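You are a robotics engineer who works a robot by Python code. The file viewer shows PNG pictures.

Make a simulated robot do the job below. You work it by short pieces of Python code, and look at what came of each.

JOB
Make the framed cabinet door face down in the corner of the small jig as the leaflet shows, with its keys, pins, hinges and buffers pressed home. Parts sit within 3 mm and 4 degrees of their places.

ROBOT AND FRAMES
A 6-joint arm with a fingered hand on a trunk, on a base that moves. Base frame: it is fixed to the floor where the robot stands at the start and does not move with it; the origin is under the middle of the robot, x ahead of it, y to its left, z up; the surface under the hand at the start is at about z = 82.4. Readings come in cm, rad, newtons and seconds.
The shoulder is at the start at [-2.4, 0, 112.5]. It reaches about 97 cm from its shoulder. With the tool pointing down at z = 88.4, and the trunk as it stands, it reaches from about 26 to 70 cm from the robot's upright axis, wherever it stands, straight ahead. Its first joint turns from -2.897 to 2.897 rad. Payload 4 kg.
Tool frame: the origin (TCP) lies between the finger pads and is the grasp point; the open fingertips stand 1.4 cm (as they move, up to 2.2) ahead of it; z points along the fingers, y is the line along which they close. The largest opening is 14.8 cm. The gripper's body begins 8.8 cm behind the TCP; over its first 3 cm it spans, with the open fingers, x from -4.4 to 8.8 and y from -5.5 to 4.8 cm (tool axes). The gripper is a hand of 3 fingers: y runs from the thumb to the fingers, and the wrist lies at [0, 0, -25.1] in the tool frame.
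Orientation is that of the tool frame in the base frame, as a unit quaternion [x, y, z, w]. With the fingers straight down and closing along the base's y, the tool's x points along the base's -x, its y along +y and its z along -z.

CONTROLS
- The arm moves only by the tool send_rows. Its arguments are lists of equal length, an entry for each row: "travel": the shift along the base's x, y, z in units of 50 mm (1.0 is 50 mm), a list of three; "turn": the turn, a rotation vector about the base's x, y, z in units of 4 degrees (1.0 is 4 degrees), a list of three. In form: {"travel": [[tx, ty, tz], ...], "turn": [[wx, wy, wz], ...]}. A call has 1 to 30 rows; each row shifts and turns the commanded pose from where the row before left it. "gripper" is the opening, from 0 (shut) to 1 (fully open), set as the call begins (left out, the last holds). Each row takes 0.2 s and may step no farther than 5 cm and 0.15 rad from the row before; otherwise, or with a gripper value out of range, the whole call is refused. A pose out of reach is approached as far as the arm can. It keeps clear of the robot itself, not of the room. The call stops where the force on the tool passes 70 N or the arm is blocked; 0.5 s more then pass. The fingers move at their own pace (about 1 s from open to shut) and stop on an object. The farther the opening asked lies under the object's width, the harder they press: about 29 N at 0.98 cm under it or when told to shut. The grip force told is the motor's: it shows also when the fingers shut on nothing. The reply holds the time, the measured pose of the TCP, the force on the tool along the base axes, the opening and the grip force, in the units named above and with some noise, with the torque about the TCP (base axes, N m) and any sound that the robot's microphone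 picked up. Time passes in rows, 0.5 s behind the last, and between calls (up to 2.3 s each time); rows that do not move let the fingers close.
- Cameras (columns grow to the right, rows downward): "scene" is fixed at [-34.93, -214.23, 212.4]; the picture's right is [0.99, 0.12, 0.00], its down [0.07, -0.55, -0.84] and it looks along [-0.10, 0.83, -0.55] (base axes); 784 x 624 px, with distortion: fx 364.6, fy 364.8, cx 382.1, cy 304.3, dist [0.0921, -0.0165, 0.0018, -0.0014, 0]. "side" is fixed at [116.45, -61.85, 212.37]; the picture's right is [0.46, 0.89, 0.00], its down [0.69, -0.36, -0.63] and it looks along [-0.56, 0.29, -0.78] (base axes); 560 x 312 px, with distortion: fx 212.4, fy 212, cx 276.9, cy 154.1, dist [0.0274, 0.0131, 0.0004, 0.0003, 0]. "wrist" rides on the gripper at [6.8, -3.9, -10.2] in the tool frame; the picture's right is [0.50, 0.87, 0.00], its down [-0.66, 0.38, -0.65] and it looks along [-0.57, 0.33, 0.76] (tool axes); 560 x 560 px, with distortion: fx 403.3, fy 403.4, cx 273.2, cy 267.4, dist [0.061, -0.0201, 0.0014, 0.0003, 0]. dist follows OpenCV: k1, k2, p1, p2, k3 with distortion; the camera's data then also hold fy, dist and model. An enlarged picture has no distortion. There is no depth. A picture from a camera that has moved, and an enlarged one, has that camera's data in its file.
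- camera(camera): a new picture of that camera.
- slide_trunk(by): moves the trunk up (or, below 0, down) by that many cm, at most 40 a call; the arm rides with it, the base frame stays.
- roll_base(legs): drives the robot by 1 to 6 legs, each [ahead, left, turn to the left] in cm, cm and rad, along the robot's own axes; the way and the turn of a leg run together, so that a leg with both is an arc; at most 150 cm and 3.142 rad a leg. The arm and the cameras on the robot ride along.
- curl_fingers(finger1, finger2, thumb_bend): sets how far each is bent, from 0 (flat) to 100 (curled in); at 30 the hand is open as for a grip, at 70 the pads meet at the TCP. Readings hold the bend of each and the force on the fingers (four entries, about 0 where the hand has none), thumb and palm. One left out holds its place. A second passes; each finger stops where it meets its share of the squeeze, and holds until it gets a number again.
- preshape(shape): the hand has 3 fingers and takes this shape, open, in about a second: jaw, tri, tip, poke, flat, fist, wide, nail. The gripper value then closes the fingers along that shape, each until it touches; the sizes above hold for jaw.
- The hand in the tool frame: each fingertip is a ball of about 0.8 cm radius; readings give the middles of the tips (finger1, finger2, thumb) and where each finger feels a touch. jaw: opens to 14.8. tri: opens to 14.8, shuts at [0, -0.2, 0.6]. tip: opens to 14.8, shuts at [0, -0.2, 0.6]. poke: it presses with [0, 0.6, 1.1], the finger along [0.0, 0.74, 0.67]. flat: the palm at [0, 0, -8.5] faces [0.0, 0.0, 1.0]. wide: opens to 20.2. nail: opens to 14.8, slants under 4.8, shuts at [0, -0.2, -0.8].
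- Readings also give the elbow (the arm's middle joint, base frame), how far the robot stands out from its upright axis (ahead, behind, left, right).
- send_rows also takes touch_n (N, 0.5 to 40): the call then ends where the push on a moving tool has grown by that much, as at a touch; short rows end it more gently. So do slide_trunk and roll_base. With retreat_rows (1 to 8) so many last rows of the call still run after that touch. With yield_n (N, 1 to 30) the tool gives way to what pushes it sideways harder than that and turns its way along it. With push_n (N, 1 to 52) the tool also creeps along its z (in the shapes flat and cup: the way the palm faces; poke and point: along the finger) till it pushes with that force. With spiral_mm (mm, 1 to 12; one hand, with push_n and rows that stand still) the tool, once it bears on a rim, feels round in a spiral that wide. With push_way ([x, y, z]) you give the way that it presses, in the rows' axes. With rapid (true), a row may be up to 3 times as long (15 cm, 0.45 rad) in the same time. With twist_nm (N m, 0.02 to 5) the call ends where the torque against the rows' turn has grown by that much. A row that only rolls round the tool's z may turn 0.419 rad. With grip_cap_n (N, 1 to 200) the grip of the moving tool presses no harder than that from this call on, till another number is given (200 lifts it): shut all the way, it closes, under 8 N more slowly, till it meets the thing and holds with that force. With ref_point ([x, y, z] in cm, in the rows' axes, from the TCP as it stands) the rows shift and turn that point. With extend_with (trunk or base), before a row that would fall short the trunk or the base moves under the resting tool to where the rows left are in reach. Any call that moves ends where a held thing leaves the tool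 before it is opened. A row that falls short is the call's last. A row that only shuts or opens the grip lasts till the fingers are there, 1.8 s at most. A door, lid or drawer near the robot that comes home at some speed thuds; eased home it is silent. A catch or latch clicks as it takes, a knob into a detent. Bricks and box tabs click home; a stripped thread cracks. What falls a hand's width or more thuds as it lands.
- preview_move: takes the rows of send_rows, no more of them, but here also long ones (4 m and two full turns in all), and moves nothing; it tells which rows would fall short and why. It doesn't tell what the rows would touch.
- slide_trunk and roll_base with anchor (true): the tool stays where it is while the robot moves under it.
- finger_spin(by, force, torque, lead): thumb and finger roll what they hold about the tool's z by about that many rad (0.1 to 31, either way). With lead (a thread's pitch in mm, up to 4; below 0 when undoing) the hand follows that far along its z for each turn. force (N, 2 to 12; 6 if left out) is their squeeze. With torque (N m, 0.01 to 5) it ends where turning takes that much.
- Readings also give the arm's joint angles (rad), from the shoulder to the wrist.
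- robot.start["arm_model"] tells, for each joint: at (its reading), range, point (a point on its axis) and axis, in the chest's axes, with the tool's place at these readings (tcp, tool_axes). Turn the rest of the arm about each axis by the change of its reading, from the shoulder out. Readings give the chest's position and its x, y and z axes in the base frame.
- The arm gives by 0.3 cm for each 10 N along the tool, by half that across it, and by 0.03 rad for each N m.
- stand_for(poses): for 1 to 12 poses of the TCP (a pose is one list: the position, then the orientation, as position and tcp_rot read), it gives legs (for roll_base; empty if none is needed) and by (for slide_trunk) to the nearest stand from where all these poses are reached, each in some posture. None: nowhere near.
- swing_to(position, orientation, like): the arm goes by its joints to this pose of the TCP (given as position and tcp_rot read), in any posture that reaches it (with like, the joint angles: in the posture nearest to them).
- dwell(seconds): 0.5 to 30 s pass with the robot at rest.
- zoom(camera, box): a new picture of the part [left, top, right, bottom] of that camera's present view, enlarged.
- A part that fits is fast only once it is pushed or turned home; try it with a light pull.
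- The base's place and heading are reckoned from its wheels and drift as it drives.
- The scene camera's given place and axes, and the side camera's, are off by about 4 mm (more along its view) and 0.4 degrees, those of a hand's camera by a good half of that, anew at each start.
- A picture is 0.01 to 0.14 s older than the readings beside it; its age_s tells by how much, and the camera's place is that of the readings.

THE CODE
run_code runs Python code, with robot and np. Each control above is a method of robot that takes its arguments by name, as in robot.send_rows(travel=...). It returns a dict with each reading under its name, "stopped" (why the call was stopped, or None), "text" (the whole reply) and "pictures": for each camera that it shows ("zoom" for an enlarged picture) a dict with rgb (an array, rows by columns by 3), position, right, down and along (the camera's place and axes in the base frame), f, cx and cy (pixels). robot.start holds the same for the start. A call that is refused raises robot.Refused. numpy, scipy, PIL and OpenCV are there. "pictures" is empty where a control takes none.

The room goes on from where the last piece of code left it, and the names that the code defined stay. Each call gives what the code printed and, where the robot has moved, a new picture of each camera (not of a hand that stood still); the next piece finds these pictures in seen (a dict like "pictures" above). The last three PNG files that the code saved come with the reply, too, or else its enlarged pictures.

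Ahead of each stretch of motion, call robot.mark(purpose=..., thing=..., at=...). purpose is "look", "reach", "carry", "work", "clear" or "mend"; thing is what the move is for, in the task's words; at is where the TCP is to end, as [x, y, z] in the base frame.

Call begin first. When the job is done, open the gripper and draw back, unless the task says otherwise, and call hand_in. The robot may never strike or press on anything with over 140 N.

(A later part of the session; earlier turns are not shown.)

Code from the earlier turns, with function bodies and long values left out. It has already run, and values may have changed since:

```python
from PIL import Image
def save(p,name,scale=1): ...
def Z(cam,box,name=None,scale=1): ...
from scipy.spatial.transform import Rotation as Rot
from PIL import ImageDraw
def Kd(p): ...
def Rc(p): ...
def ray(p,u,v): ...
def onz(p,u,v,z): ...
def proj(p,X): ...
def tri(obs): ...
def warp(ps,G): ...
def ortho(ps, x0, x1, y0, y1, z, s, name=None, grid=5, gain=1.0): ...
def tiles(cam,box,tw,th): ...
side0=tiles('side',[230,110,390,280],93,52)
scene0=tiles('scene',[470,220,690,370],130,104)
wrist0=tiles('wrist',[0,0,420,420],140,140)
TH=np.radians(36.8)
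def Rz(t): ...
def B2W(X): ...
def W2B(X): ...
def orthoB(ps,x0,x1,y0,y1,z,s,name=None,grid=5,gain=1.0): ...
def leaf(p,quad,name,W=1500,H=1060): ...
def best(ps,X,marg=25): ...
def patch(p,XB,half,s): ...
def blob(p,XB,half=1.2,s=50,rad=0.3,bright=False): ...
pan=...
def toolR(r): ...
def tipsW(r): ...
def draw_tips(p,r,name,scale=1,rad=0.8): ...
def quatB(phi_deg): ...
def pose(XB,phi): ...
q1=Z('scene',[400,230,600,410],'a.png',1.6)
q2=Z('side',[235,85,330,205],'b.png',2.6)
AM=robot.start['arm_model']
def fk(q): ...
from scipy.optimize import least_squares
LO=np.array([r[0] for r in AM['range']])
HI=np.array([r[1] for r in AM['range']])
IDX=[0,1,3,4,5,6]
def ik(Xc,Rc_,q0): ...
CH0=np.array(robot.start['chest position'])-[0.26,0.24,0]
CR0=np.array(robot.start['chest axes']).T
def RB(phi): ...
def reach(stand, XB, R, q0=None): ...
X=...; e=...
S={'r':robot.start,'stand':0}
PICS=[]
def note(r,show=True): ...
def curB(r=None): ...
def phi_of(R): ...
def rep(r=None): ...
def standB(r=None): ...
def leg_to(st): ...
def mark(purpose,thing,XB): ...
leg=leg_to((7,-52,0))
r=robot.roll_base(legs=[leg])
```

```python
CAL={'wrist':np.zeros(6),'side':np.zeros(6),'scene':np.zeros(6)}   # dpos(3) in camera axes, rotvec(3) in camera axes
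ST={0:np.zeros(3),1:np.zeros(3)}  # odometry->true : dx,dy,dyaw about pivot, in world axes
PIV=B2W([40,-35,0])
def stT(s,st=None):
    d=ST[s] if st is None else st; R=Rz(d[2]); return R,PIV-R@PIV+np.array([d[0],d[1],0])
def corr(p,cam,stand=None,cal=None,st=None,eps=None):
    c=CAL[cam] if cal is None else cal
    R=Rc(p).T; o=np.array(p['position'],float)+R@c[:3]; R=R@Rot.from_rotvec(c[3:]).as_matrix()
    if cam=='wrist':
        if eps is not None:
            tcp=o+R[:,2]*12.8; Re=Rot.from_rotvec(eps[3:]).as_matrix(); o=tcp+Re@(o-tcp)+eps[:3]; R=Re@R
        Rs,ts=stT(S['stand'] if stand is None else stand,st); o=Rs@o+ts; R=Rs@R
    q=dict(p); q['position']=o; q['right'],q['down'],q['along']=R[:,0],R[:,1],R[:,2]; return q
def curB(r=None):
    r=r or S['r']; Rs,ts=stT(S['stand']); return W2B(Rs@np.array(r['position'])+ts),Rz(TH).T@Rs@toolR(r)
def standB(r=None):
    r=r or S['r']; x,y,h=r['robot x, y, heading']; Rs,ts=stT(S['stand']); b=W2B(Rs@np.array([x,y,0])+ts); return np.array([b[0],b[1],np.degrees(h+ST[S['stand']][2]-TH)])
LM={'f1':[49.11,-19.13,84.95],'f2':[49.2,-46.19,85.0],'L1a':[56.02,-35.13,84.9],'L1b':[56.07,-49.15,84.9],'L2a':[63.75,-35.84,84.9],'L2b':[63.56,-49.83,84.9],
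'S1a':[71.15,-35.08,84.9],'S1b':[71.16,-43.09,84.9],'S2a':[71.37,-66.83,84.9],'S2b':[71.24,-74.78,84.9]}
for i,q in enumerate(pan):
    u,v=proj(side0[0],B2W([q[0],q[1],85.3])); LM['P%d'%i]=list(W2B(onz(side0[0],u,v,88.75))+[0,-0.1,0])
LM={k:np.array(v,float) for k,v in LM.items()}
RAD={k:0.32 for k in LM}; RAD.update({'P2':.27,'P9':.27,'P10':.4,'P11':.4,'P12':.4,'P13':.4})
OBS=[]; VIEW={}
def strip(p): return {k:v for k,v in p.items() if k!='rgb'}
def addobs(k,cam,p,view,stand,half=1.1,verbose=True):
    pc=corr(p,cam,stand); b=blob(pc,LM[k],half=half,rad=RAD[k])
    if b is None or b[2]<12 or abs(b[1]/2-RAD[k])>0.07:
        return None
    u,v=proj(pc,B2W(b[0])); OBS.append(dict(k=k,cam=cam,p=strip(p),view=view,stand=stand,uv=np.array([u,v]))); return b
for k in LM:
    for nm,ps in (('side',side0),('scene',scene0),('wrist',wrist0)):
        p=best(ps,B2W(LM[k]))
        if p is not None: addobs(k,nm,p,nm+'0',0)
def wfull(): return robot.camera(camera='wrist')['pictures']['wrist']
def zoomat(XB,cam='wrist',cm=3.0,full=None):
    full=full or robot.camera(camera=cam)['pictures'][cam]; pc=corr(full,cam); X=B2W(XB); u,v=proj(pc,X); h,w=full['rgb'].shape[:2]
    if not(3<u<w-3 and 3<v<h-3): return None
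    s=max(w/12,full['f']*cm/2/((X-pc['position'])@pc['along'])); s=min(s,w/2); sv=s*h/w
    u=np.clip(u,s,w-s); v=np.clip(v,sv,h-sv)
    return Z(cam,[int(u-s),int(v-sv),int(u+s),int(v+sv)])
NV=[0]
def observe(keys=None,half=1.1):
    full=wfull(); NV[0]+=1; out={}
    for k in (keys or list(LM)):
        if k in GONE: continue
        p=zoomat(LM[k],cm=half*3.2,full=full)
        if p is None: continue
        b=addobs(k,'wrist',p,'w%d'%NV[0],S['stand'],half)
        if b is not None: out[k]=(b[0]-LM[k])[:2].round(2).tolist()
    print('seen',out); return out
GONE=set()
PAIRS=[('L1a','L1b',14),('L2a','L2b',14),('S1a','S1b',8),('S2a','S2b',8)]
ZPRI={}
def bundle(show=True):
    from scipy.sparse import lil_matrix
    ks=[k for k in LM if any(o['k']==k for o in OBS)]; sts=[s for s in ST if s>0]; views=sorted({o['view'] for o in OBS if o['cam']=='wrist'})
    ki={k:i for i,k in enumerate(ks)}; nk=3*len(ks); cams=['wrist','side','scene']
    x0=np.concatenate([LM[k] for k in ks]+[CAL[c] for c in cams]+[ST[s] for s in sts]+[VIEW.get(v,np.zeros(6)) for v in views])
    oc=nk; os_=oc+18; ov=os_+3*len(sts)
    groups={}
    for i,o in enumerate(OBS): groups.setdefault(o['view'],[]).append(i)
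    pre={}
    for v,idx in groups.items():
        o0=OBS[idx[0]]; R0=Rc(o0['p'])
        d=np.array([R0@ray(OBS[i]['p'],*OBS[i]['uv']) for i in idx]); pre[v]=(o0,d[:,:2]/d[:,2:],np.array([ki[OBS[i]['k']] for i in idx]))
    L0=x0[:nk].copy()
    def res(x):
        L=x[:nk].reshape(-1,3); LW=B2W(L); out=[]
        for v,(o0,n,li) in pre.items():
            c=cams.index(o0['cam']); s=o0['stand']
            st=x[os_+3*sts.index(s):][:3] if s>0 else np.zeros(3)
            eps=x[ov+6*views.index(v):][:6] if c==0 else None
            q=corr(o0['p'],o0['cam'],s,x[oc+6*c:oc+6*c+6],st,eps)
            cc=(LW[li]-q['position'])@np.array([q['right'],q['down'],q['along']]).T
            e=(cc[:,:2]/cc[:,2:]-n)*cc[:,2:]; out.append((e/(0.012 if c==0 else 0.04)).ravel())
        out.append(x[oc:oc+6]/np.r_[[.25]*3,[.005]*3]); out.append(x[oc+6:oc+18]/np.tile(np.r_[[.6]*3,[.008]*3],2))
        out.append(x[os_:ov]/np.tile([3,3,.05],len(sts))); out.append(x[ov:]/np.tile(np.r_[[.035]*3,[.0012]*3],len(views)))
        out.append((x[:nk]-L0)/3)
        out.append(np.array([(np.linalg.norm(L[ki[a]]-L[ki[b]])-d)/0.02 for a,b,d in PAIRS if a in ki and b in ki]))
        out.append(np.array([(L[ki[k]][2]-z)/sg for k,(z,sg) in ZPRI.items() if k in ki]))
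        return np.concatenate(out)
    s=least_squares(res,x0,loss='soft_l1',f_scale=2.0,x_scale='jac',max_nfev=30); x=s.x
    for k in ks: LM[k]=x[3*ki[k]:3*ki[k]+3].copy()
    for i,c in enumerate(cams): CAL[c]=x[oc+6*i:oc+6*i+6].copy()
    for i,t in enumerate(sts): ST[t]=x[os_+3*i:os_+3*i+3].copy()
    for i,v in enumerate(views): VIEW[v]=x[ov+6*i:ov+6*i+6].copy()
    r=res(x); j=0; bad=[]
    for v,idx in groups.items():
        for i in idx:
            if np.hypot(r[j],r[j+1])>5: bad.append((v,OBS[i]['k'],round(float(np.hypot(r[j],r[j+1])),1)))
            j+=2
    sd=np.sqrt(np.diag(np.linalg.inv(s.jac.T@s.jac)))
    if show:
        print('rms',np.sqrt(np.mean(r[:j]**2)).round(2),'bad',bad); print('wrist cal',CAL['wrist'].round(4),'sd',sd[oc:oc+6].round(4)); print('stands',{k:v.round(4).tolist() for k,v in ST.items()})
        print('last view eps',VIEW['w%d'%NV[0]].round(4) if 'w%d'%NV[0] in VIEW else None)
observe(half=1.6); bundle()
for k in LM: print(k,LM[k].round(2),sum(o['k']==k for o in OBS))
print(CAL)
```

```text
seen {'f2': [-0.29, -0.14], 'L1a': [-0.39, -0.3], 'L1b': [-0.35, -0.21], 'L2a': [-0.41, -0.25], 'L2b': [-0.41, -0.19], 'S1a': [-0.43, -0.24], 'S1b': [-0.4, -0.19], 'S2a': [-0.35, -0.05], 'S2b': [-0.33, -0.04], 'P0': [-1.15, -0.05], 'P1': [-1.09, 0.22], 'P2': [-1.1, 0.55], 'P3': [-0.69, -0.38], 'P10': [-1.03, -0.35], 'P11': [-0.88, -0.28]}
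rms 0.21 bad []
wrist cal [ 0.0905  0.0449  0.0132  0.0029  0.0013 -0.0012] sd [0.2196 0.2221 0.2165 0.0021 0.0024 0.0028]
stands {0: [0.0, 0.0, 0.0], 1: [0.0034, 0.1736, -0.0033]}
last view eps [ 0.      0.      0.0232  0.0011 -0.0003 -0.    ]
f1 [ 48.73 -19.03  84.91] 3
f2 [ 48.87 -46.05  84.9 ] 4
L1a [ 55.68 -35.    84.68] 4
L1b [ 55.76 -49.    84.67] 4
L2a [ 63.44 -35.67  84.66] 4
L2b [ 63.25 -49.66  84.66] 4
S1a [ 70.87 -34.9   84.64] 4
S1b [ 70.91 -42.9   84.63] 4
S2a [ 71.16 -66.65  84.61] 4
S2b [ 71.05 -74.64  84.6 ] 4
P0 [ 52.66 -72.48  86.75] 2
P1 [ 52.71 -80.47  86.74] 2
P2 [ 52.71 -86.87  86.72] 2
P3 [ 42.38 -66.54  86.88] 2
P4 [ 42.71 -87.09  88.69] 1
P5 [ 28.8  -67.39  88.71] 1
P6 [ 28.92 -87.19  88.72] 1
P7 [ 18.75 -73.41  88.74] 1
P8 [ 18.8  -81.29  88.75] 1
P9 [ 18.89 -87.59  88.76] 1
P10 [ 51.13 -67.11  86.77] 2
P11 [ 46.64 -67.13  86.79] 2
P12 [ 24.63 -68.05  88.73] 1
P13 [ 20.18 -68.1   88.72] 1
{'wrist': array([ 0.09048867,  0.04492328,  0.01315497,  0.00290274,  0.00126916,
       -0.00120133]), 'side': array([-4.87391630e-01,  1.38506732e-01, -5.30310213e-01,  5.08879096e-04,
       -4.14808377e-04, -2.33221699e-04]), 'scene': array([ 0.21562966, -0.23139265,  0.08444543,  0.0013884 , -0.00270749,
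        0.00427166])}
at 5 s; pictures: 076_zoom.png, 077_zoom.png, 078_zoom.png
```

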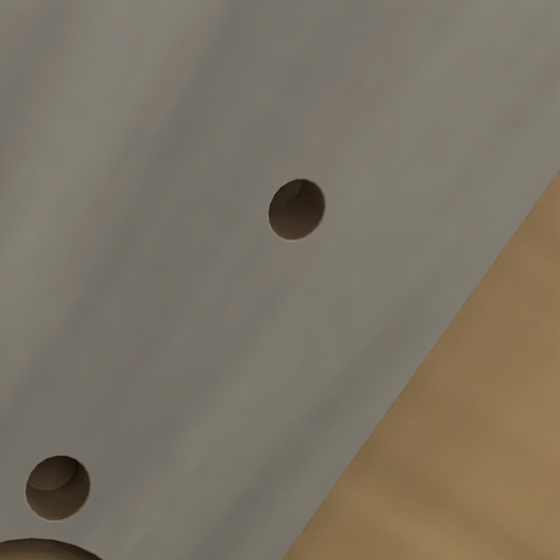

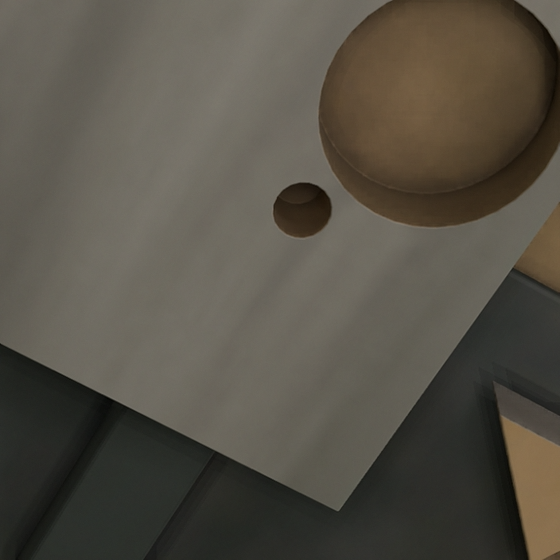

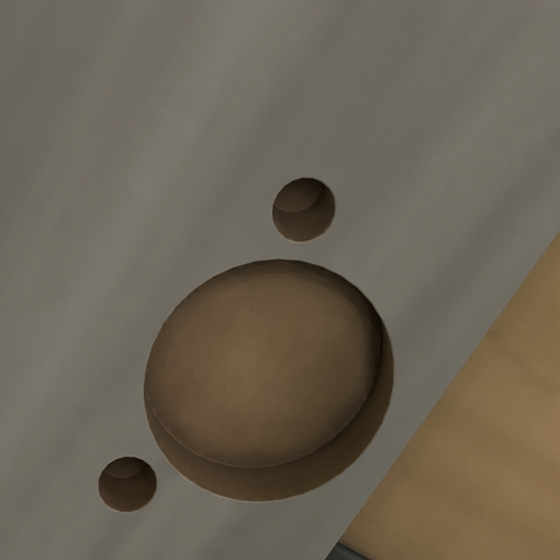

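```python
sc=corr(side0[0],'side')
for i,q in enumerate(pan):
    k='P%d'%i
    o=[o for o in OBS if o['k']==k and o['cam']=='side'][0]
    LM[k]=W2B(onz(corr(o['p'],'side'),*o['uv'],86.8))
    for nm,ps in (('scene',scene0),('wrist',wrist0)):
        p=best(ps,B2W(LM[k]))
        if p is not None and not any(o['k']==k and o['view']==nm+'0' for o in OBS): addobs(k,nm,p,nm+'0',0,half=0.9)
bundle()
for k in LM: print(k,LM[k].round(2),sum(o['k']==k for o in OBS))
w1=tiles('wrist',[0,0,500,400],140,140)
w1c=[corr(p,'wrist') for p in w1]
orthoB(w1c,45,78,-86,-20,LM['S1a'][2],22,'a.png',grid=2)
orthoB([corr(p,'side') for p in side0],12,60,-92,-56,86.8,22,'b.png',grid=2)
```

```text
rms 0.19 bad []
wrist cal [ 0.0935 -0.0511  0.0552  0.0033  0.0018 -0.0007] sd [0.2178 0.2178 0.214  0.002  0.0021 0.0025]
stands {0: [0.0, 0.0, 0.0], 1: [-0.0297, 0.1713, -0.0034]}
last view eps [-0.      0.      0.0243  0.0013 -0.0003 -0.    ]
f1 [ 48.63 -19.01  84.85] 3
f2 [ 48.79 -46.01  84.8 ] 4
L1a [ 55.6  -34.96  84.58] 4
L1b [ 55.68 -48.96  84.55] 4
L2a [ 63.36 -35.63  84.55] 4
L2b [ 63.17 -49.63  84.54] 4
S1a [ 70.8  -34.86  84.53] 4
S1b [ 70.84 -42.86  84.51] 4
S2a [ 71.11 -66.62  84.46] 4
S2b [ 71.01 -74.62  84.44] 4
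P0 [ 52.59 -72.47  86.61] 4
P1 [ 52.64 -80.47  86.59] 3
P2 [ 52.63 -86.87  86.57] 3
P3 [ 42.3  -66.48  86.66] 4
P4 [ 42.42 -86.58  86.61] 2
P5 [ 28.29 -66.58  86.7 ] 2
P6 [ 28.4  -86.68  86.66] 2
P7 [ 18.07 -72.69  86.73] 2
P8 [ 18.11 -80.69  86.71] 2
P9 [ 18.2  -87.09  86.7 ] 2
P10 [ 51.05 -67.08  86.63] 4
P11 [ 46.55 -67.11  86.65] 4
P12 [ 24.04 -67.25  86.72] 2
P13 [ 19.53 -67.3   86.74] 2
Traceback (most recent call last):
  File "code12", line 12, in <module>
    w1=tiles('wrist',[0,0,500,400],140,140)
  File "code3", line 61, in tiles
    out.append(Z(cam,[int(u),int(v),int(u+tw),int(v+th)]))
               ~^^^^^^^^^^^^^^^^^^^^^^^^^^^^^^^^^^^^^^^^^
  File "code2", line 3, in Z
    r=robot.zoom(camera=cam,box=box); p=r['pictures']['zoom']
Refused: 616 is not a number from 0 to 560
at 5 s; pictures: 080_zoom.png, 081_zoom.png, 082_zoom.png
```

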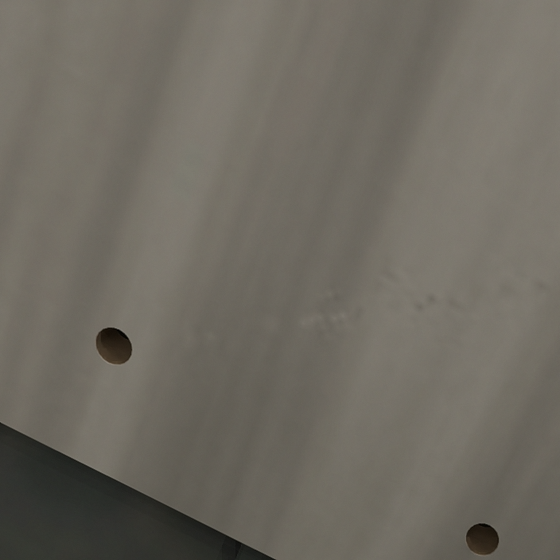

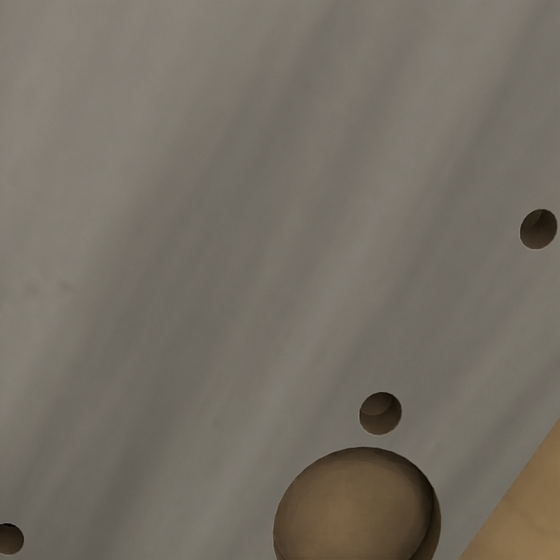

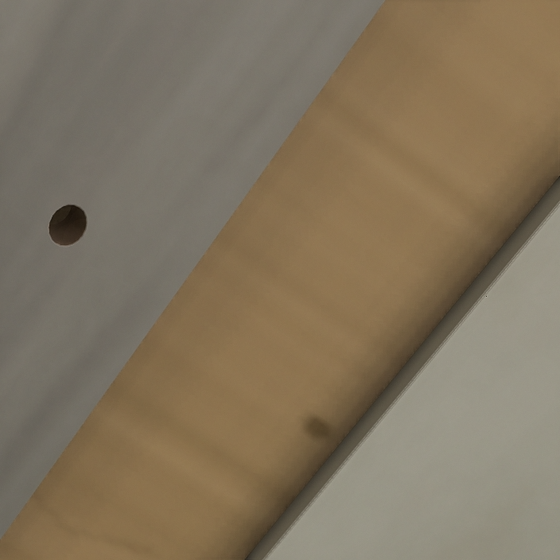

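```python
SZ={'wrist':(560,560),'side':(560,312),'scene':(784,624)}
def tiles(cam,box,tw,th):
    out=[]; W,H=SZ[cam]
    nu=max(1,int(np.ceil((box[2]-box[0]-tw)/(tw*0.85)))+1); nv=max(1,int(np.ceil((box[3]-box[1]-th)/(th*0.85)))+1)
    for v in np.linspace(box[1],max(box[1],box[3]-th),nv):
        for u in np.linspace(box[0],max(box[0],box[2]-tw),nu):
            u=min(u,W-tw); v=min(v,H-th); out.append(Z(cam,[int(u),int(v),int(u+tw),int(v+th)]))
    return out
LEVEL=[['f1','f2'],['L1a','L1b','L2a','L2b','S1a','S1b','S2a','S2b'],['P%d'%i for i in range(14)]]
EXTRA=[]
def bundle(show=True):
    ks=[k for k in LM if any(o['k']==k for o in OBS)]; sts=[s for s in ST if s>0]; views=sorted({o['view'] for o in OBS if o['cam']=='wrist'})
    ki={k:i for i,k in enumerate(ks)}; nk=3*len(ks); cams=['wrist','side','scene']
    x0=np.concatenate([LM[k] for k in ks]+[CAL[c] for c in cams]+[ST[s] for s in sts]+[VIEW.get(v,np.zeros(6)) for v in views])
    oc=nk; os_=oc+18; ov=os_+3*len(sts)
    groups={}
    for i,o in enumerate(OBS): groups.setdefault(o['view'],[]).append(i)
    pre={}
    for v,idx in groups.items():
        o0=OBS[idx[0]]; R0=Rc(o0['p'])
        d=np.array([R0@ray(OBS[i]['p'],*OBS[i]['uv']) for i in idx]); pre[v]=(o0,d[:,:2]/d[:,2:],np.array([ki[OBS[i]['k']] for i in idx]))
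    L0=x0[:nk].copy(); cache={}
    def res(x):
        L=x[:nk].reshape(-1,3); LW=B2W(L); out=[]
        for v,(o0,n,li) in pre.items():
            c=cams.index(o0['cam']); s=o0['stand']
            st=x[os_+3*sts.index(s):][:3] if s>0 else np.zeros(3)
            eps=x[ov+6*views.index(v):][:6] if c==0 else np.zeros(0)
            key=(v,np.r_[x[oc+6*c:oc+6*c+6],st,eps].tobytes())
            if key not in cache:
                q=corr(o0['p'],o0['cam'],s,x[oc+6*c:oc+6*c+6],st,eps if c==0 else None); cache[key]=(q['position'],np.array([q['right'],q['down'],q['along']]).T)
            o,R=cache[key]; cc=(LW[li]-o)@R
            e=(cc[:,:2]/cc[:,2:]-n)*cc[:,2:]; out.append((e/(0.008 if c==0 else 0.025)).ravel())
        out.append(x[oc:oc+6]/np.r_[[.25]*3,[.005]*3]); out.append(x[oc+6:oc+18]/np.tile(np.r_[[.6]*3,[.008]*3],2))
        out.append(x[os_:ov]/np.tile([3,3,.05],len(sts))); out.append(x[ov:]/np.tile(np.r_[[.035]*3,[.0008]*3],len(views)))
        out.append((x[:nk]-L0)/3)
        out.append(np.array([(np.linalg.norm(L[ki[a]]-L[ki[b]])-d)/0.01 for a,b,d in PAIRS if a in ki and b in ki]))
        out.append(np.array([(L[ki[k]][2]-z)/sg for k,(z,sg) in ZPRI.items() if k in ki]))
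        for g in LEVEL:
            z=np.array([L[ki[k]][2] for k in g if k in ki])
            if len(z)>1: out.append((z-z.mean())/0.01)
        for f in EXTRA: out.append(np.atleast_1d(f(x[oc:oc+6])))
        return np.concatenate(out)
    s=least_squares(res,x0,loss='soft_l1',f_scale=2.0,x_scale='jac',max_nfev=25); x=s.x
    for k in ks: LM[k]=x[3*ki[k]:3*ki[k]+3].copy()
    for i,c in enumerate(cams): CAL[c]=x[oc+6*i:oc+6*i+6].copy()
    for i,t in enumerate(sts): ST[t]=x[os_+3*i:os_+3*i+3].copy()
    for i,v in enumerate(views): VIEW[v]=x[ov+6*i:ov+6*i+6].copy()
    r=res(x); j=0; bad=[]
    for v,idx in groups.items():
        for i in idx:
            if np.hypot(r[j],r[j+1])>5: bad.append((v,OBS[i]['k'],round(float(np.hypot(r[j],r[j+1])),1)))
            j+=2
    sd=np.sqrt(np.diag(np.linalg.inv(s.jac.T@s.jac)))
    if show:
        print('rms',np.sqrt(np.mean(r[:j]**2)).round(2),'bad',bad); print('wrist cal',CAL['wrist'].round(4),'sd',sd[oc:oc+6].round(4)); print('stand',ST[S['stand']].round(4))
        print('last view eps',VIEW['w%d'%NV[0]].round(4) if 'w%d'%NV[0] in VIEW else None)
bundle()
for k in ['f1','f2','L1a','L2a','S1a','S1b','S2a','P0','P9']: print(k,LM[k].round(2))
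w1=tiles('wrist',[0,0,560,400],140,140)
w1c=[corr(p,'wrist') for p in w1]
orthoB(w1c,45,78,-86,-20,LM['S1a'][2],22,'a.png',grid=2)
_=orthoB([corr(p,'side') for p in side0],12,60,-92,-56,LM['P0'][2],22,'b.png',grid=2)
```

```text
rms 0.32 bad []
wrist cal [ 0.1077 -0.0365  0.0558  0.0012  0.0003 -0.0025] sd [0.2131 0.2117 0.2108 0.0009 0.0017 0.0019]
stand [ 0.0128  0.1404 -0.0027]
last view eps [ 0.      0.      0.0813  0.0006 -0.0003 -0.    ]
f1 [ 48.72 -19.07  84.83]
f2 [ 48.91 -46.07  84.84]
L1a [ 55.7  -35.02  84.62]
L2a [ 63.46 -35.69  84.62]
S1a [ 70.89 -34.91  84.62]
S1b [ 70.94 -42.91  84.62]
S2a [ 71.22 -66.67  84.62]
P0 [ 52.71 -72.53  86.73]
P9 [ 18.38 -87.18  86.73]
at 5 s; pictures: a.png, b.png
```

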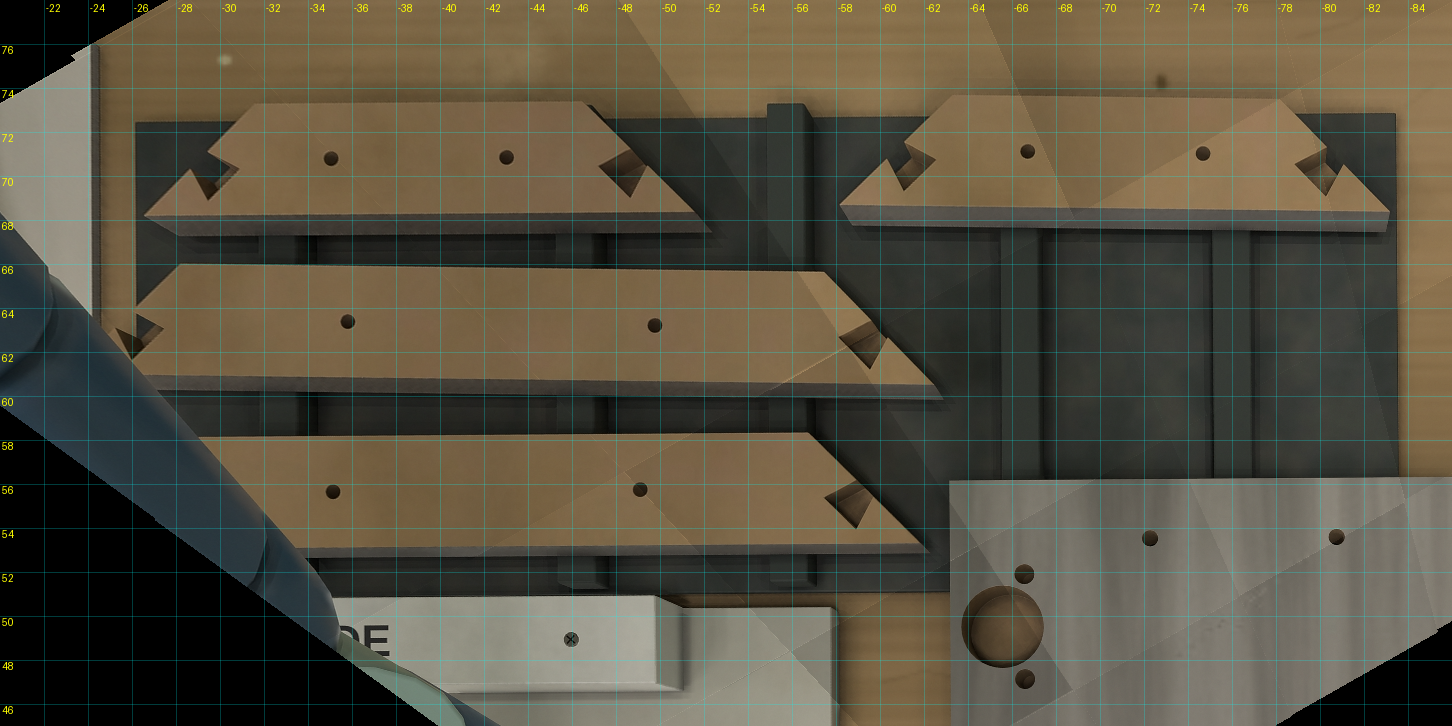

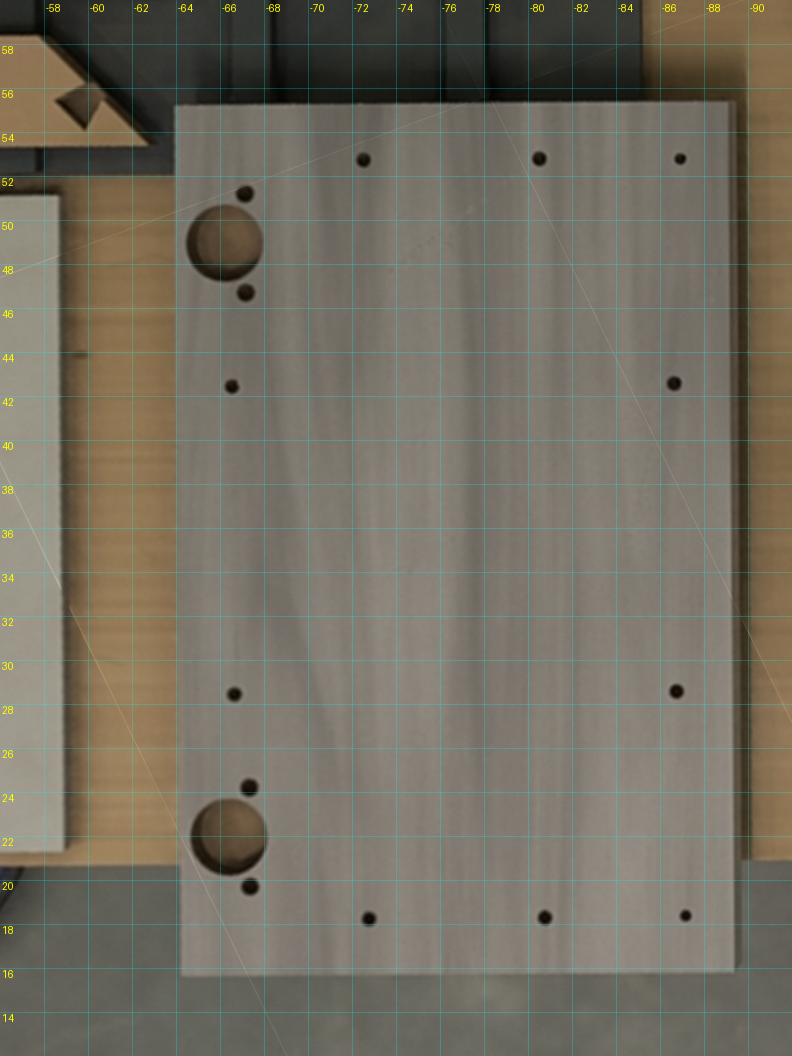

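```python
def plan(wps,v=4.6,w=0.14,blend=3.0,start=None,ease=True,nmin=1,ref=None):
    X0,R0=start or curB(); P=[np.array(X0,float)]; Rs=[R0]
    for X,R in wps:
        P.append(np.array(X,float)); Rs.append(Rs[-1] if R is None else (RB(R) if np.isscalar(R) else R))
    dX=[];dW=[];T=[]
    for i in range(len(P)-1):
        a=P[i+1]-P[i]; b=Rot.from_matrix(Rs[i+1]@Rs[i].T).as_rotvec()
        vi=v[i] if hasattr(v,'__len__') else v
        roll=np.linalg.norm(b)>1e-6 and np.linalg.norm(a)<1e-6 and abs(b@Rs[i][:,2])/np.linalg.norm(b)>0.99999
        dX.append(a);dW.append(b);T.append(max(np.linalg.norm(a)/vi,np.linalg.norm(b)/w,1e-3))
    T=np.array(T); cum=np.r_[0,np.cumsum(T)]; tot=cum[-1]
    def at(s):
        s=np.clip(s,0,tot); i=min(np.searchsorted(cum,s,side='right')-1,len(T)-1); f=(s-cum[i])/T[i]
        return P[i]+f*dX[i],Rot.from_rotvec(f*dW[i]).as_matrix()@Rs[i]
    bw=(min(1.5,tot*0.5) if ease else 0.0) if blend else 0.0   # moving average width in rows
    n=max(nmin,int(np.ceil(tot+bw-1e-6))); out=[]
    for k in range(1,n+1):
        s=k/n*(tot+bw)
        ss=np.linspace(s-bw,s,9) if bw>0 else [s]; ps=[at(t) for t in ss]
        out.append((np.mean([p[0] for p in ps],0),Rot.from_matrix(np.array([p[1] for p in ps])).mean().as_matrix()))
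    out[-1]=(P[-1],Rs[-1])
    Ro=stT(S['stand'])[0].T@Rz(TH); tr=[];tu=[]; Xp,Rp=P[0],Rs[0]
    for X,R in out:
        tr.append((Ro@(X-Xp)/5).tolist()); tu.append((Ro@Rot.from_matrix(R@Rp.T).as_rotvec()/np.radians(4)).tolist()); Xp,Rp=X,R
    return tr,tu
def send(tr,tu,show=True,**kw):
    if 'push_way' in kw: kw['push_way']=(stT(S['stand'])[0].T@Rz(TH)@np.array(kw['push_way'],float)).tolist()
    r=None
    for i in range(0,len(tr),30):
        r=robot.send_rows(travel=tr[i:i+30],turn=tu[i:i+30],**kw); note(r,show)
        if r['stopped']: break
    return r
def go(wps,v=4.6,w=0.14,hold=0,pre=0,start=None,nmin=1,ease=True,show=True,**kw):
    tr,tu=plan(wps,v,w,start=start,nmin=nmin,ease=ease); z=[[0.,0,0]]
    return send(z*pre+tr+z*hold,z*pre+tu+z*hold,show=show,**kw)
def still(n=1,show=True,**kw): return send([[0.,0,0]]*n,[[0.,0,0]]*n,show=show,**kw)
def prev(wps,**kw):
    tr,tu=plan(wps,**kw); print(len(tr),'rows',robot.preview_move(travel=tr[:30],turn=tu[:30])['text'])
G=lambda cm: float(np.clip(cm/14.8,0,1))
prev([((72.1,-39.0,90.5),0.3)])
mark('reach','short frame rail',(72.1,-39,85.7))
r=go([((72.1,-39.0,90.5),0.3)],gripper=G(8.4))
observe(); bundle()
```

```text
13 rows every row is in reach
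fingertips at the last pose, as now bent (base frame): [[80.0, 20.0, 90.0], [88.6, 8.7, 90.0], [74.5, 6.9, 90.0]]
t 8.0 stop None | B [ 71.94 -39.49  90.71] phi 0.48 z-axis [-0.0018  0.0036 -1.    ] F [ 0.8 -0.5  0.1] T [-0.02  0.03  0.  ] w 8.37 gf 0.1
   tips [[4.28, 2.42, 0.65], [-4.32, 2.48, 0.66], [0.0, -5.04, 0.59]] ff [0.0, 0.0, 0.0, 0.0, 0.0, 0.1] bend [47.0, 47.0, 47.0] q [-0.194, 1.012, 0.0, 0.798, -0.023, 1.204, 0.182]
   >> joints allow a turn about the tool's z of: [2.793, -3.142]
seen {'S1a': [0.05, 0.75], 'S1b': [0.05, 0.78], 'S2a': [0.01, 0.87], 'S2b': [-0.01, 0.91]}
rms 0.32 bad []
wrist cal [ 2.242e-01  3.487e-01  4.082e-01  1.000e-03  1.000e-04 -2.300e-03] sd [0.0889 0.1719 0.1968 0.0007 0.0016 0.0018]
stand [ 0.3312 -0.0408 -0.0022]
last view eps [ 0.0044 -0.0027  0.0194 -0.0002 -0.0001  0.0007]
at 8 s; pictures: scene, wrist, side, 108_zoom.png, 109_zoom.png, 110_zoom.png
```

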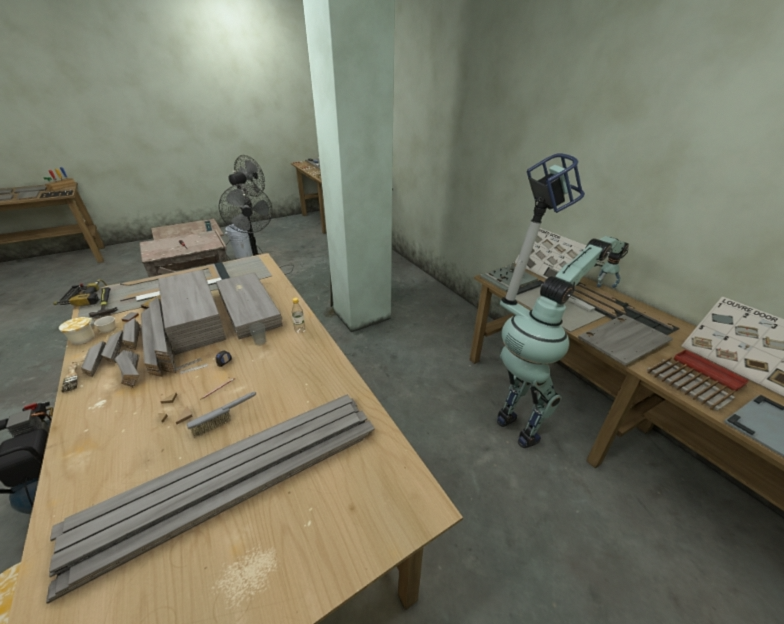

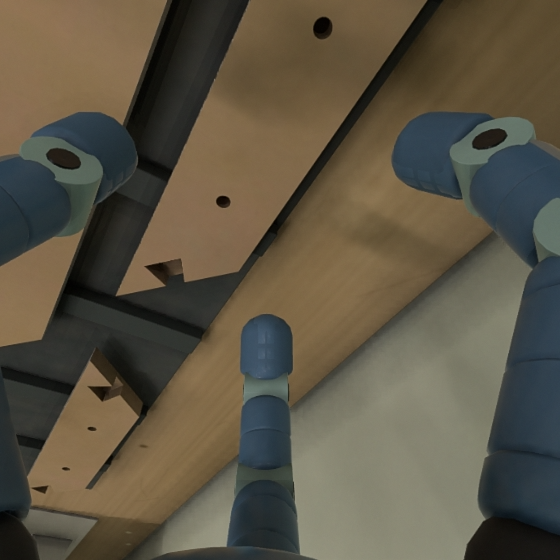

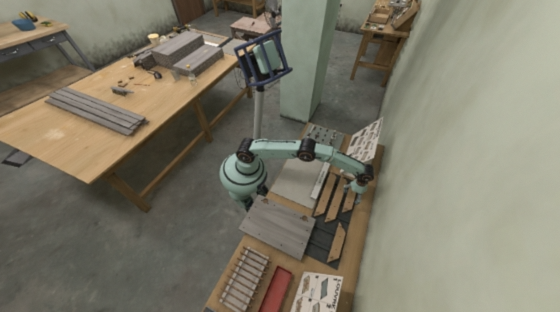

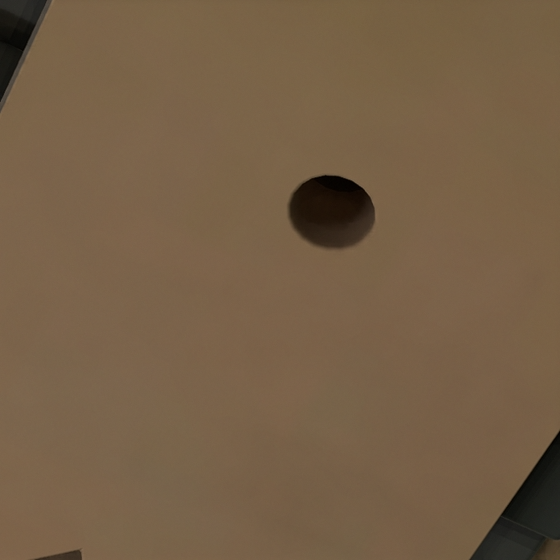

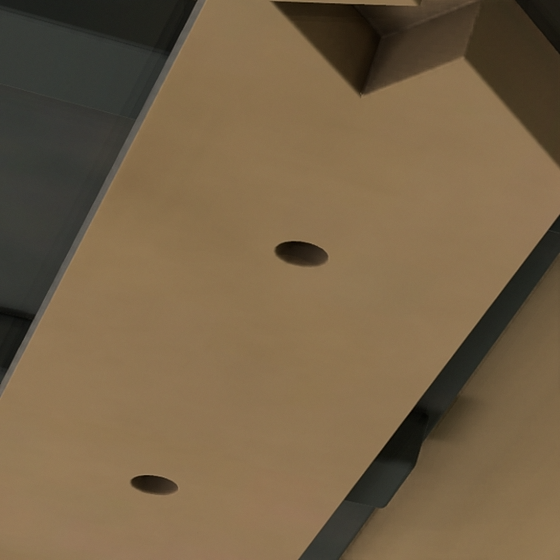

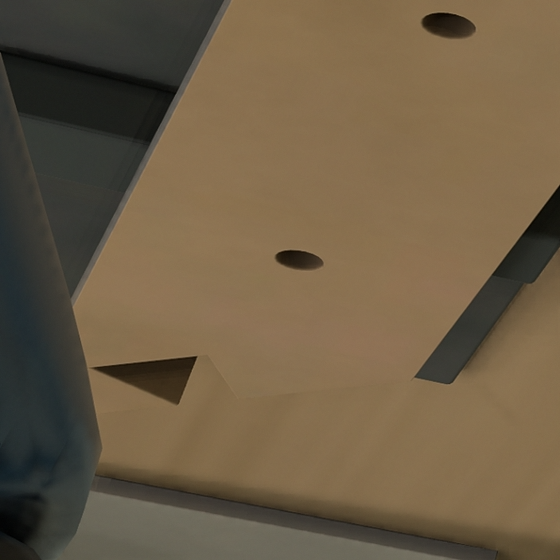

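```python
def tipsB(r=None):
    r=r or S['r']; X,R=curB(r); return X+np.array(r['fingertips'])@R.T
def draw_tips(p,name=None,scale=1,rad=0.8,r=None,pts=[]):
    pc=corr(p,'wrist')
    im=Image.fromarray(p['rgb']).resize((int(p['rgb'].shape[1]*scale),int(p['rgb'].shape[0]*scale)),Image.LANCZOS); d=ImageDraw.Draw(im)
    for T in B2W(tipsB(r)):
        v=T-pc['position']; v/=np.linalg.norm(v); a=np.cross(v,[0.3,0.2,1]); a/=np.linalg.norm(a); b=np.cross(v,a)
        t=np.linspace(0,2*np.pi,40); c=proj(pc,T+rad*(np.outer(np.cos(t),a)+np.outer(np.sin(t),b)))
        d.line([tuple((q+0.5)*scale-0.5) for q in c],fill=(255,255,0))
    for P in pts:
        u,v=(proj(pc,B2W(P))+0.5)*scale-0.5; d.line([(u-6,v),(u+6,v)],fill=(255,0,0)); d.line([(u,v-6),(u,v+6)],fill=(255,0,0))
    if name: im.save(name)
    return np.array(im)
def hcat(ims,name): Image.fromarray(np.concatenate(ims,1)).save(name)
full=wfull()
hcat([draw_tips(zoomat(T,cm=4.5,full=full)) for T in tipsB()],'a.png')
print(curB()[0],tipsB())
for k in ['f1','f2','L1a','L2a','L2b','S1a','S1b','S2a','P0','P9']: print(k,LM[k].round(2))
print(S['r']['robot x, y, heading'],S['r']['chest position'],S['r']['chest axes'])
wt=tiles('wrist',[0,0,560,400],190,190)
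_=orthoB([corr(p,'wrist') for p in wt],60,78,-54,-30,LM['S1a'][2],40,'b.png',grid=1)
```

```text
[ 72.08510023 -39.80507347  90.71      ] [[ 74.46589247 -35.50148321  90.07106406]
 [ 74.60210122 -44.10052219  90.03012769]
 [ 67.04424312 -39.8476738   90.1289279 ]]
f1 [ 49.29 -19.04  84.78]
f2 [ 49.47 -46.05  84.78]
L1a [ 56.27 -34.99  84.57]
L2a [ 64.03 -35.66  84.57]
L2b [ 63.86 -49.66  84.57]
S1a [ 71.46 -34.89  84.57]
S1b [ 71.52 -42.89  84.56]
S2a [ 71.78 -66.66  84.57]
P0 [ 53.27 -72.52  86.67]
P9 [ 18.92 -87.15  86.67]
[36.23, -38.39, 0.631] [31.78, -41.17, 112.9] [[0.7985, 0.5873, -0.132], [-0.5925, 0.8056, 0.0], [0.1064, 0.0782, 0.9912]]
at 8 s; pictures: a.png, b.png
```

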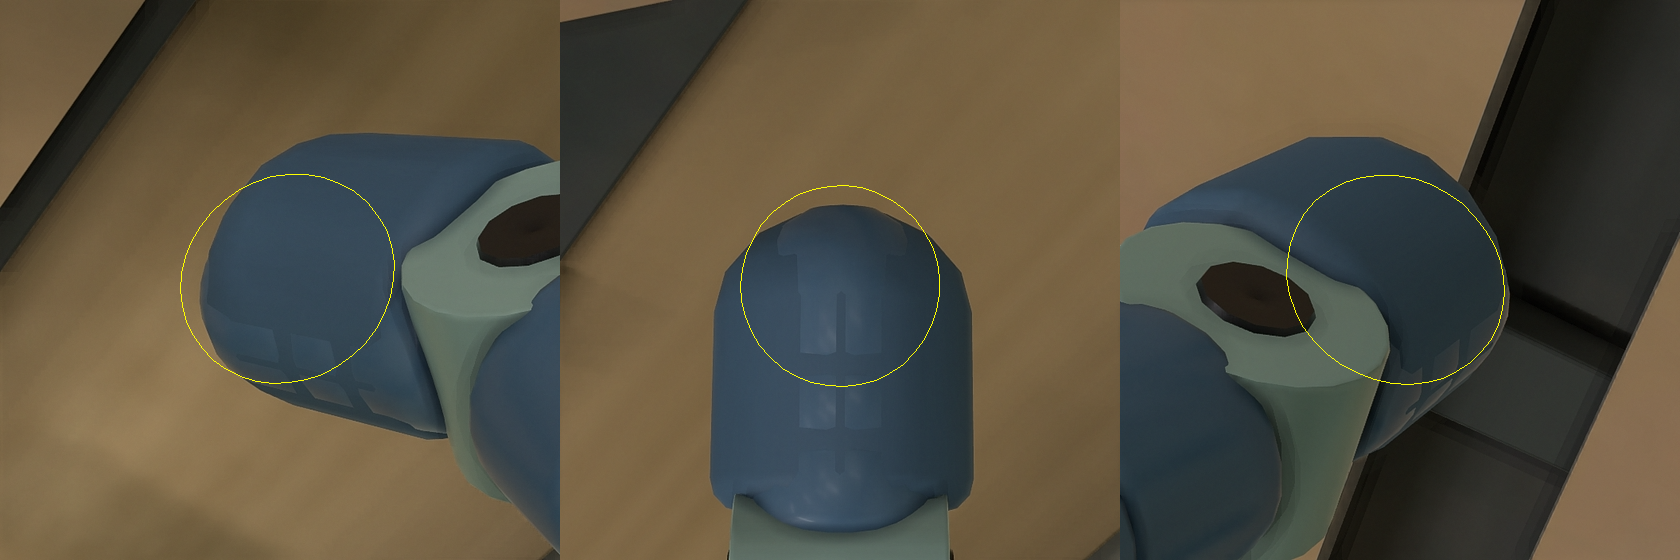

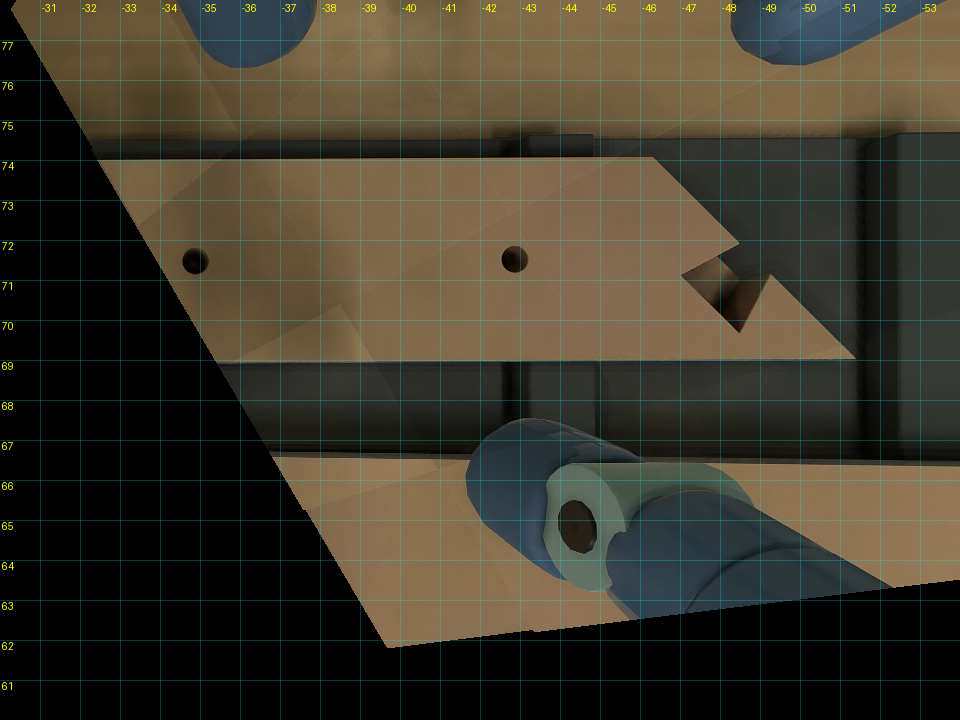

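```python
a=S['r']['pictures']['wrist']; b=wfull()
print(a['position'],b['position'],a['age_s'],b['age_s'],a['along'],b['along'])
print(S['r']['position'],S['r']['tcp_rot'])
for P in PICS:
    r=P['r']; R=toolR(r); print((R.T@(P['p']['position']-r['position'])).round(3),(R.T@Rc(P['p']).T).round(4).tolist())
r=robot.start;R=toolR(r);p=r['pictures']['wrist'];print((R.T@(p['position']-r['position'])).round(3),(R.T@Rc(p).T).round(4).tolist())
for r in [robot.start]+[P['r'] for P in PICS]:
    t,R,_=fk(r['joint angles']); C=np.array(r['chest axes']).T
    print((C@t+r['chest position']).round(2),r['position'],Rot.from_matrix(C@R@toolR(r).T).as_rotvec().round(4))
print(robot.camera(camera='wrist')['text'])
```

```text
Traceback (most recent call last):
  File "code16", line 2, in <module>
    a=S['r']['pictures']['wrist']; b=wfull()
      ~~~~~~~~~~~~~~~~~~^^^^^^^^^
KeyError: 'wrist'
at 8 s; pictures: none, as the robot has not moved
```

```python
print(S['r'].keys(),S['r']['pictures'].keys(),len(PICS))
b=wfull(); a=seen['wrist']
print(a['position'],b['position'],a['age_s'],b['age_s'],a['along'],b['along'])
for r,p in ((robot.start,robot.start['pictures']['wrist']),(S['r'],b)):
    R=toolR(r);print(r['position'],r['tcp_rot'],(R.T@(p['position']-r['position'])).round(3),(R.T@Rc(p).T).round(4).tolist())
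    t,R,_=fk(r['joint angles']); C=np.array(r['chest axes']).T
    print((C@t+r['chest position']).round(2),Rot.from_matrix(C@R@toolR(r).T).as_rotvec().round(4))
c=robot.camera(camera='wrist'); print(c['text'],c['taken'])
```

```text
dict_keys(['stopped', 'text', 'time_s', 'position', 'tcp_rot', 'force', 'ft_torque', 'grip_width', 'gripper_force', 'shape', 'bend', 'finger forces', 'fingertips', 'joint angles', 'elbow', "joints allow a turn about the tool's z of", 'trunk travel left (down, up)', 'robot x, y, heading', 'stands out', 'chest position', 'chest axes', 'pictures']) dict_keys([]) 0
[ 73.83  14.54 100.82] [ 73.83  14.54 100.82] 0.11 0.11 [ 0.6004 -0.2507 -0.7594] [ 0.6004 -0.2507 -0.7594]
[40.05, -20.74, 109.98] [0.0, 1.0, 0.0, 0.0] [  6.84  -4.02 -10.21] [[0.5011, -0.6545, -0.5662], [0.8654, 0.3791, 0.3277], [0.0002, -0.6541, 0.7564]]
[ 39.9  -20.75 109.93] [ 0.0008  0.0005 -0.0007]
[81.2, 11.41, 90.71] [0.443, 0.897, 0.0, -0.002] [  7.001  -3.968 -10.078] [[0.4986, -0.656, -0.5667], [0.8669, 0.3775, 0.3257], [0.0003, -0.6536, 0.7568]]
[81.03 11.48 90.62] [-0.0009  0.0011 -0.0006]
taken
at 8 s; pictures: none, as the robot has not moved
```

```python
for v in ('w1','w2'): print(v,[(o['p']['position'].tolist(),o['p']['age_s']) for o in OBS if o['view']==v][:5])
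print(w1[0]['position'],w1[-1]['position'])
MP=np.array([6.8,-3.926,-10.2]); _a=np.arccos(0.7565); _r=np.array([0.5,0.8660254,0]); _l=np.array([-0.8660254*np.sin(_a),0.5*np.sin(_a),np.cos(_a)])
MR=np.array([_r,np.cross(_l,_r),_l]).T; print(MR)
def toolB(p,stand=None):
    Rt=Rc(p).T@MR.T; X=np.array(p['position'])-Rt@MP; Rs,ts=stT(S['stand'] if stand is None else stand)
    return W2B(Rs@X+ts),Rz(TH).T@Rs@Rt
def readB(r=None):
    r=r or S['r']; Rs,ts=stT(S['stand']); return W2B(Rs@np.array(r['position'])+ts),Rz(TH).T@Rs@toolR(r)
def curB(r=None):
    if r is not None: return readB(r)
    return toolB(wfull())
def tipsB(r=None):
    X,R=curB(); return X+np.array((r or S['r'])['fingertips'])@R.T
OBS[:]=[o for o in OBS if o['view'] not in ('w1','w2')]
for k in LM:
    p=best([corr(q,'wrist',1) for q in w1],B2W(LM[k]))
    if p is not None:
        q=[q for q in w1 if q['rgb'] is p['rgb']][0]; addobs(k,'wrist',q,'w1',1)
observe(); bundle()
X,R=curB(); print(X,phi_of(R),R[:,2])
for k in ['f1','f2','L1a','L2a','L2b','S1a','S1b','S2a','P0','P9']: print(k,LM[k].round(2))
full=wfull()
hcat([draw_tips(zoomat(T,cm=4.5,full=full)) for T in tipsB()],'a.png')
```

```text
w1 [([77.57, -38.34, 120.01], 0.109), ([77.57, -38.34, 120.01], 0.109), ([77.57, -38.34, 120.01], 0.109), ([77.57, -38.34, 120.01], 0.109), ([77.57, -38.34, 120.01], 0.109)]
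w2 [([73.83, 14.54, 100.82], 0.11), ([73.83, 14.54, 100.82], 0.11), ([73.83, 14.54, 100.82], 0.11), ([73.83, 14.54, 100.82], 0.11)]
[ 77.57 -38.34 120.01] [ 77.57 -38.34 120.01]
[[ 0.5        -0.65514822 -0.56637515]
 [ 0.8660254   0.37825     0.32699685]
 [ 0.         -0.65399369  0.7565    ]]
seen {'S1b': [-0.0, 0.02], 'S2a': [-0.03, 0.12], 'S2b': [-0.03, 0.16]}
rms 0.31 bad []
wrist cal [ 2.245e-01  3.352e-01  3.764e-01  7.000e-04  2.000e-04 -2.500e-03] sd [0.0887 0.1689 0.1931 0.0008 0.0016 0.0018]
stand [ 0.2933 -0.0385 -0.0023]
last view eps [ 0.0044 -0.0059  0.0272 -0.0004 -0.0003  0.0006]
[ 71.99584666 -39.58799756  90.58508651] 0.4037063788145355 [-0.00226266  0.00384272 -0.99999005]
f1 [ 49.25 -19.    84.79]
f2 [ 49.43 -46.02  84.79]
L1a [ 56.22 -34.96  84.58]
L2a [ 63.99 -35.63  84.58]
L2b [ 63.82 -49.63  84.58]
S1a [ 71.42 -34.86  84.58]
S1b [ 71.48 -42.86  84.58]
S2a [ 71.74 -66.63  84.58]
P0 [ 53.23 -72.49  86.68]
P9 [ 18.88 -87.13  86.68]
at 8 s; pictures: a.png
```

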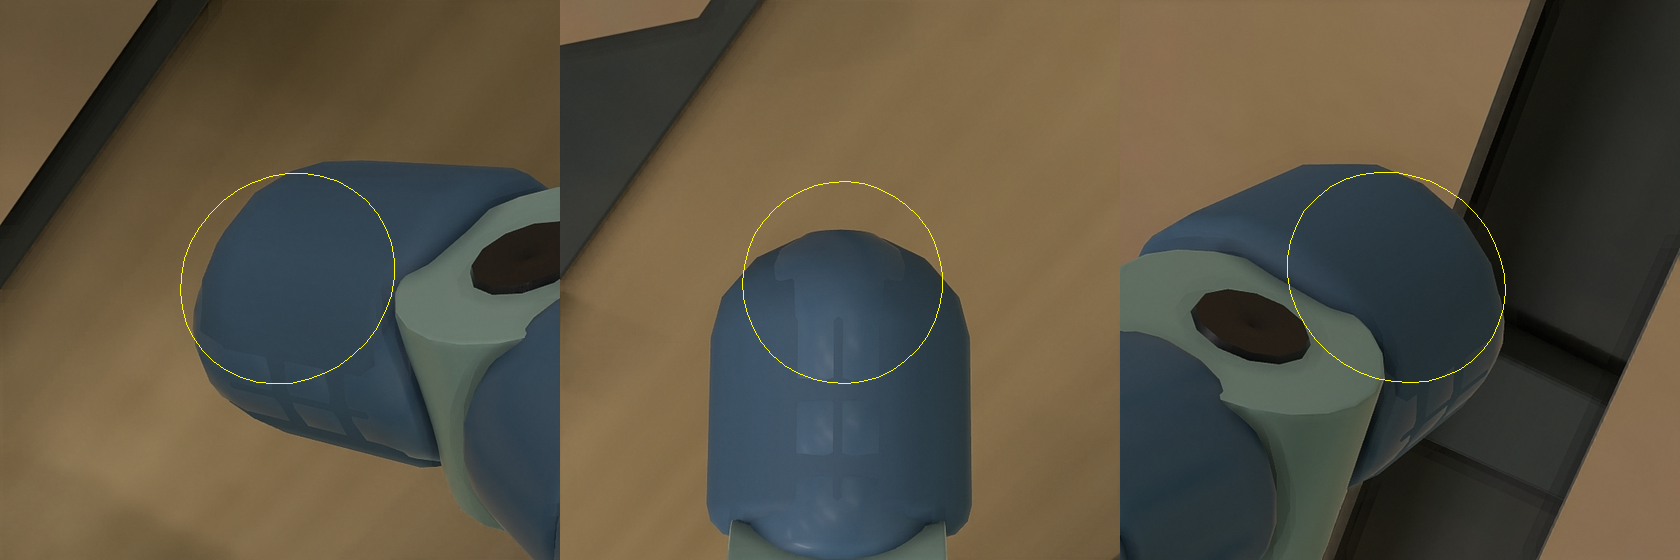

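```python
r=go([((72.72,-38.86,88.5),0.4),((72.72,-38.86,84.7),0.4)],v=[1.2,1.0],touch_n=5)
X,R=curB(); print(X,phi_of(R),R[:,2])
observe(['S1a','S1b','S2a','S2b'])
zoomat(X+[0,0,3],cam='scene',cm=25)
_=zoomat(tipsB()[2],cm=6);_=zoomat(tipsB()[0],cm=6)
```

```text
t 11.1 stop None | B [ 72.79 -38.52  84.65] phi 0.50 z-axis [ 0.     -0.0045 -1.    ] F [ 0.1  0.1 -0.2] T [ 0.01 -0.02  0.  ] w 8.37 gf 0.0
   tips [[4.28, 2.42, 0.65], [-4.32, 2.48, 0.66], [0.0, -5.04, 0.59]] ff [0.1, 0.1, 0.0, 0.0, 0.1, 0.0] bend [47.0, 47.0, 47.0] q [-0.209, 1.145, 0.0, 0.7, -0.033, 1.168, 0.199]
   >> joints allow a turn about the tool's z of: [2.793, -3.142]
[ 72.74201133 -38.5309161   84.6093536 ] 0.5233521543286022 [-0.00101973 -0.00345279 -0.99999352]
seen {'S1a': [-0.06, -0.09], 'S1b': [-0.05, -0.1], 'S2a': [-0.07, -0.12]}
at 11 s; pictures: scene, wrist, side, 154_zoom.png, 157_zoom.png, 160_zoom.png
```

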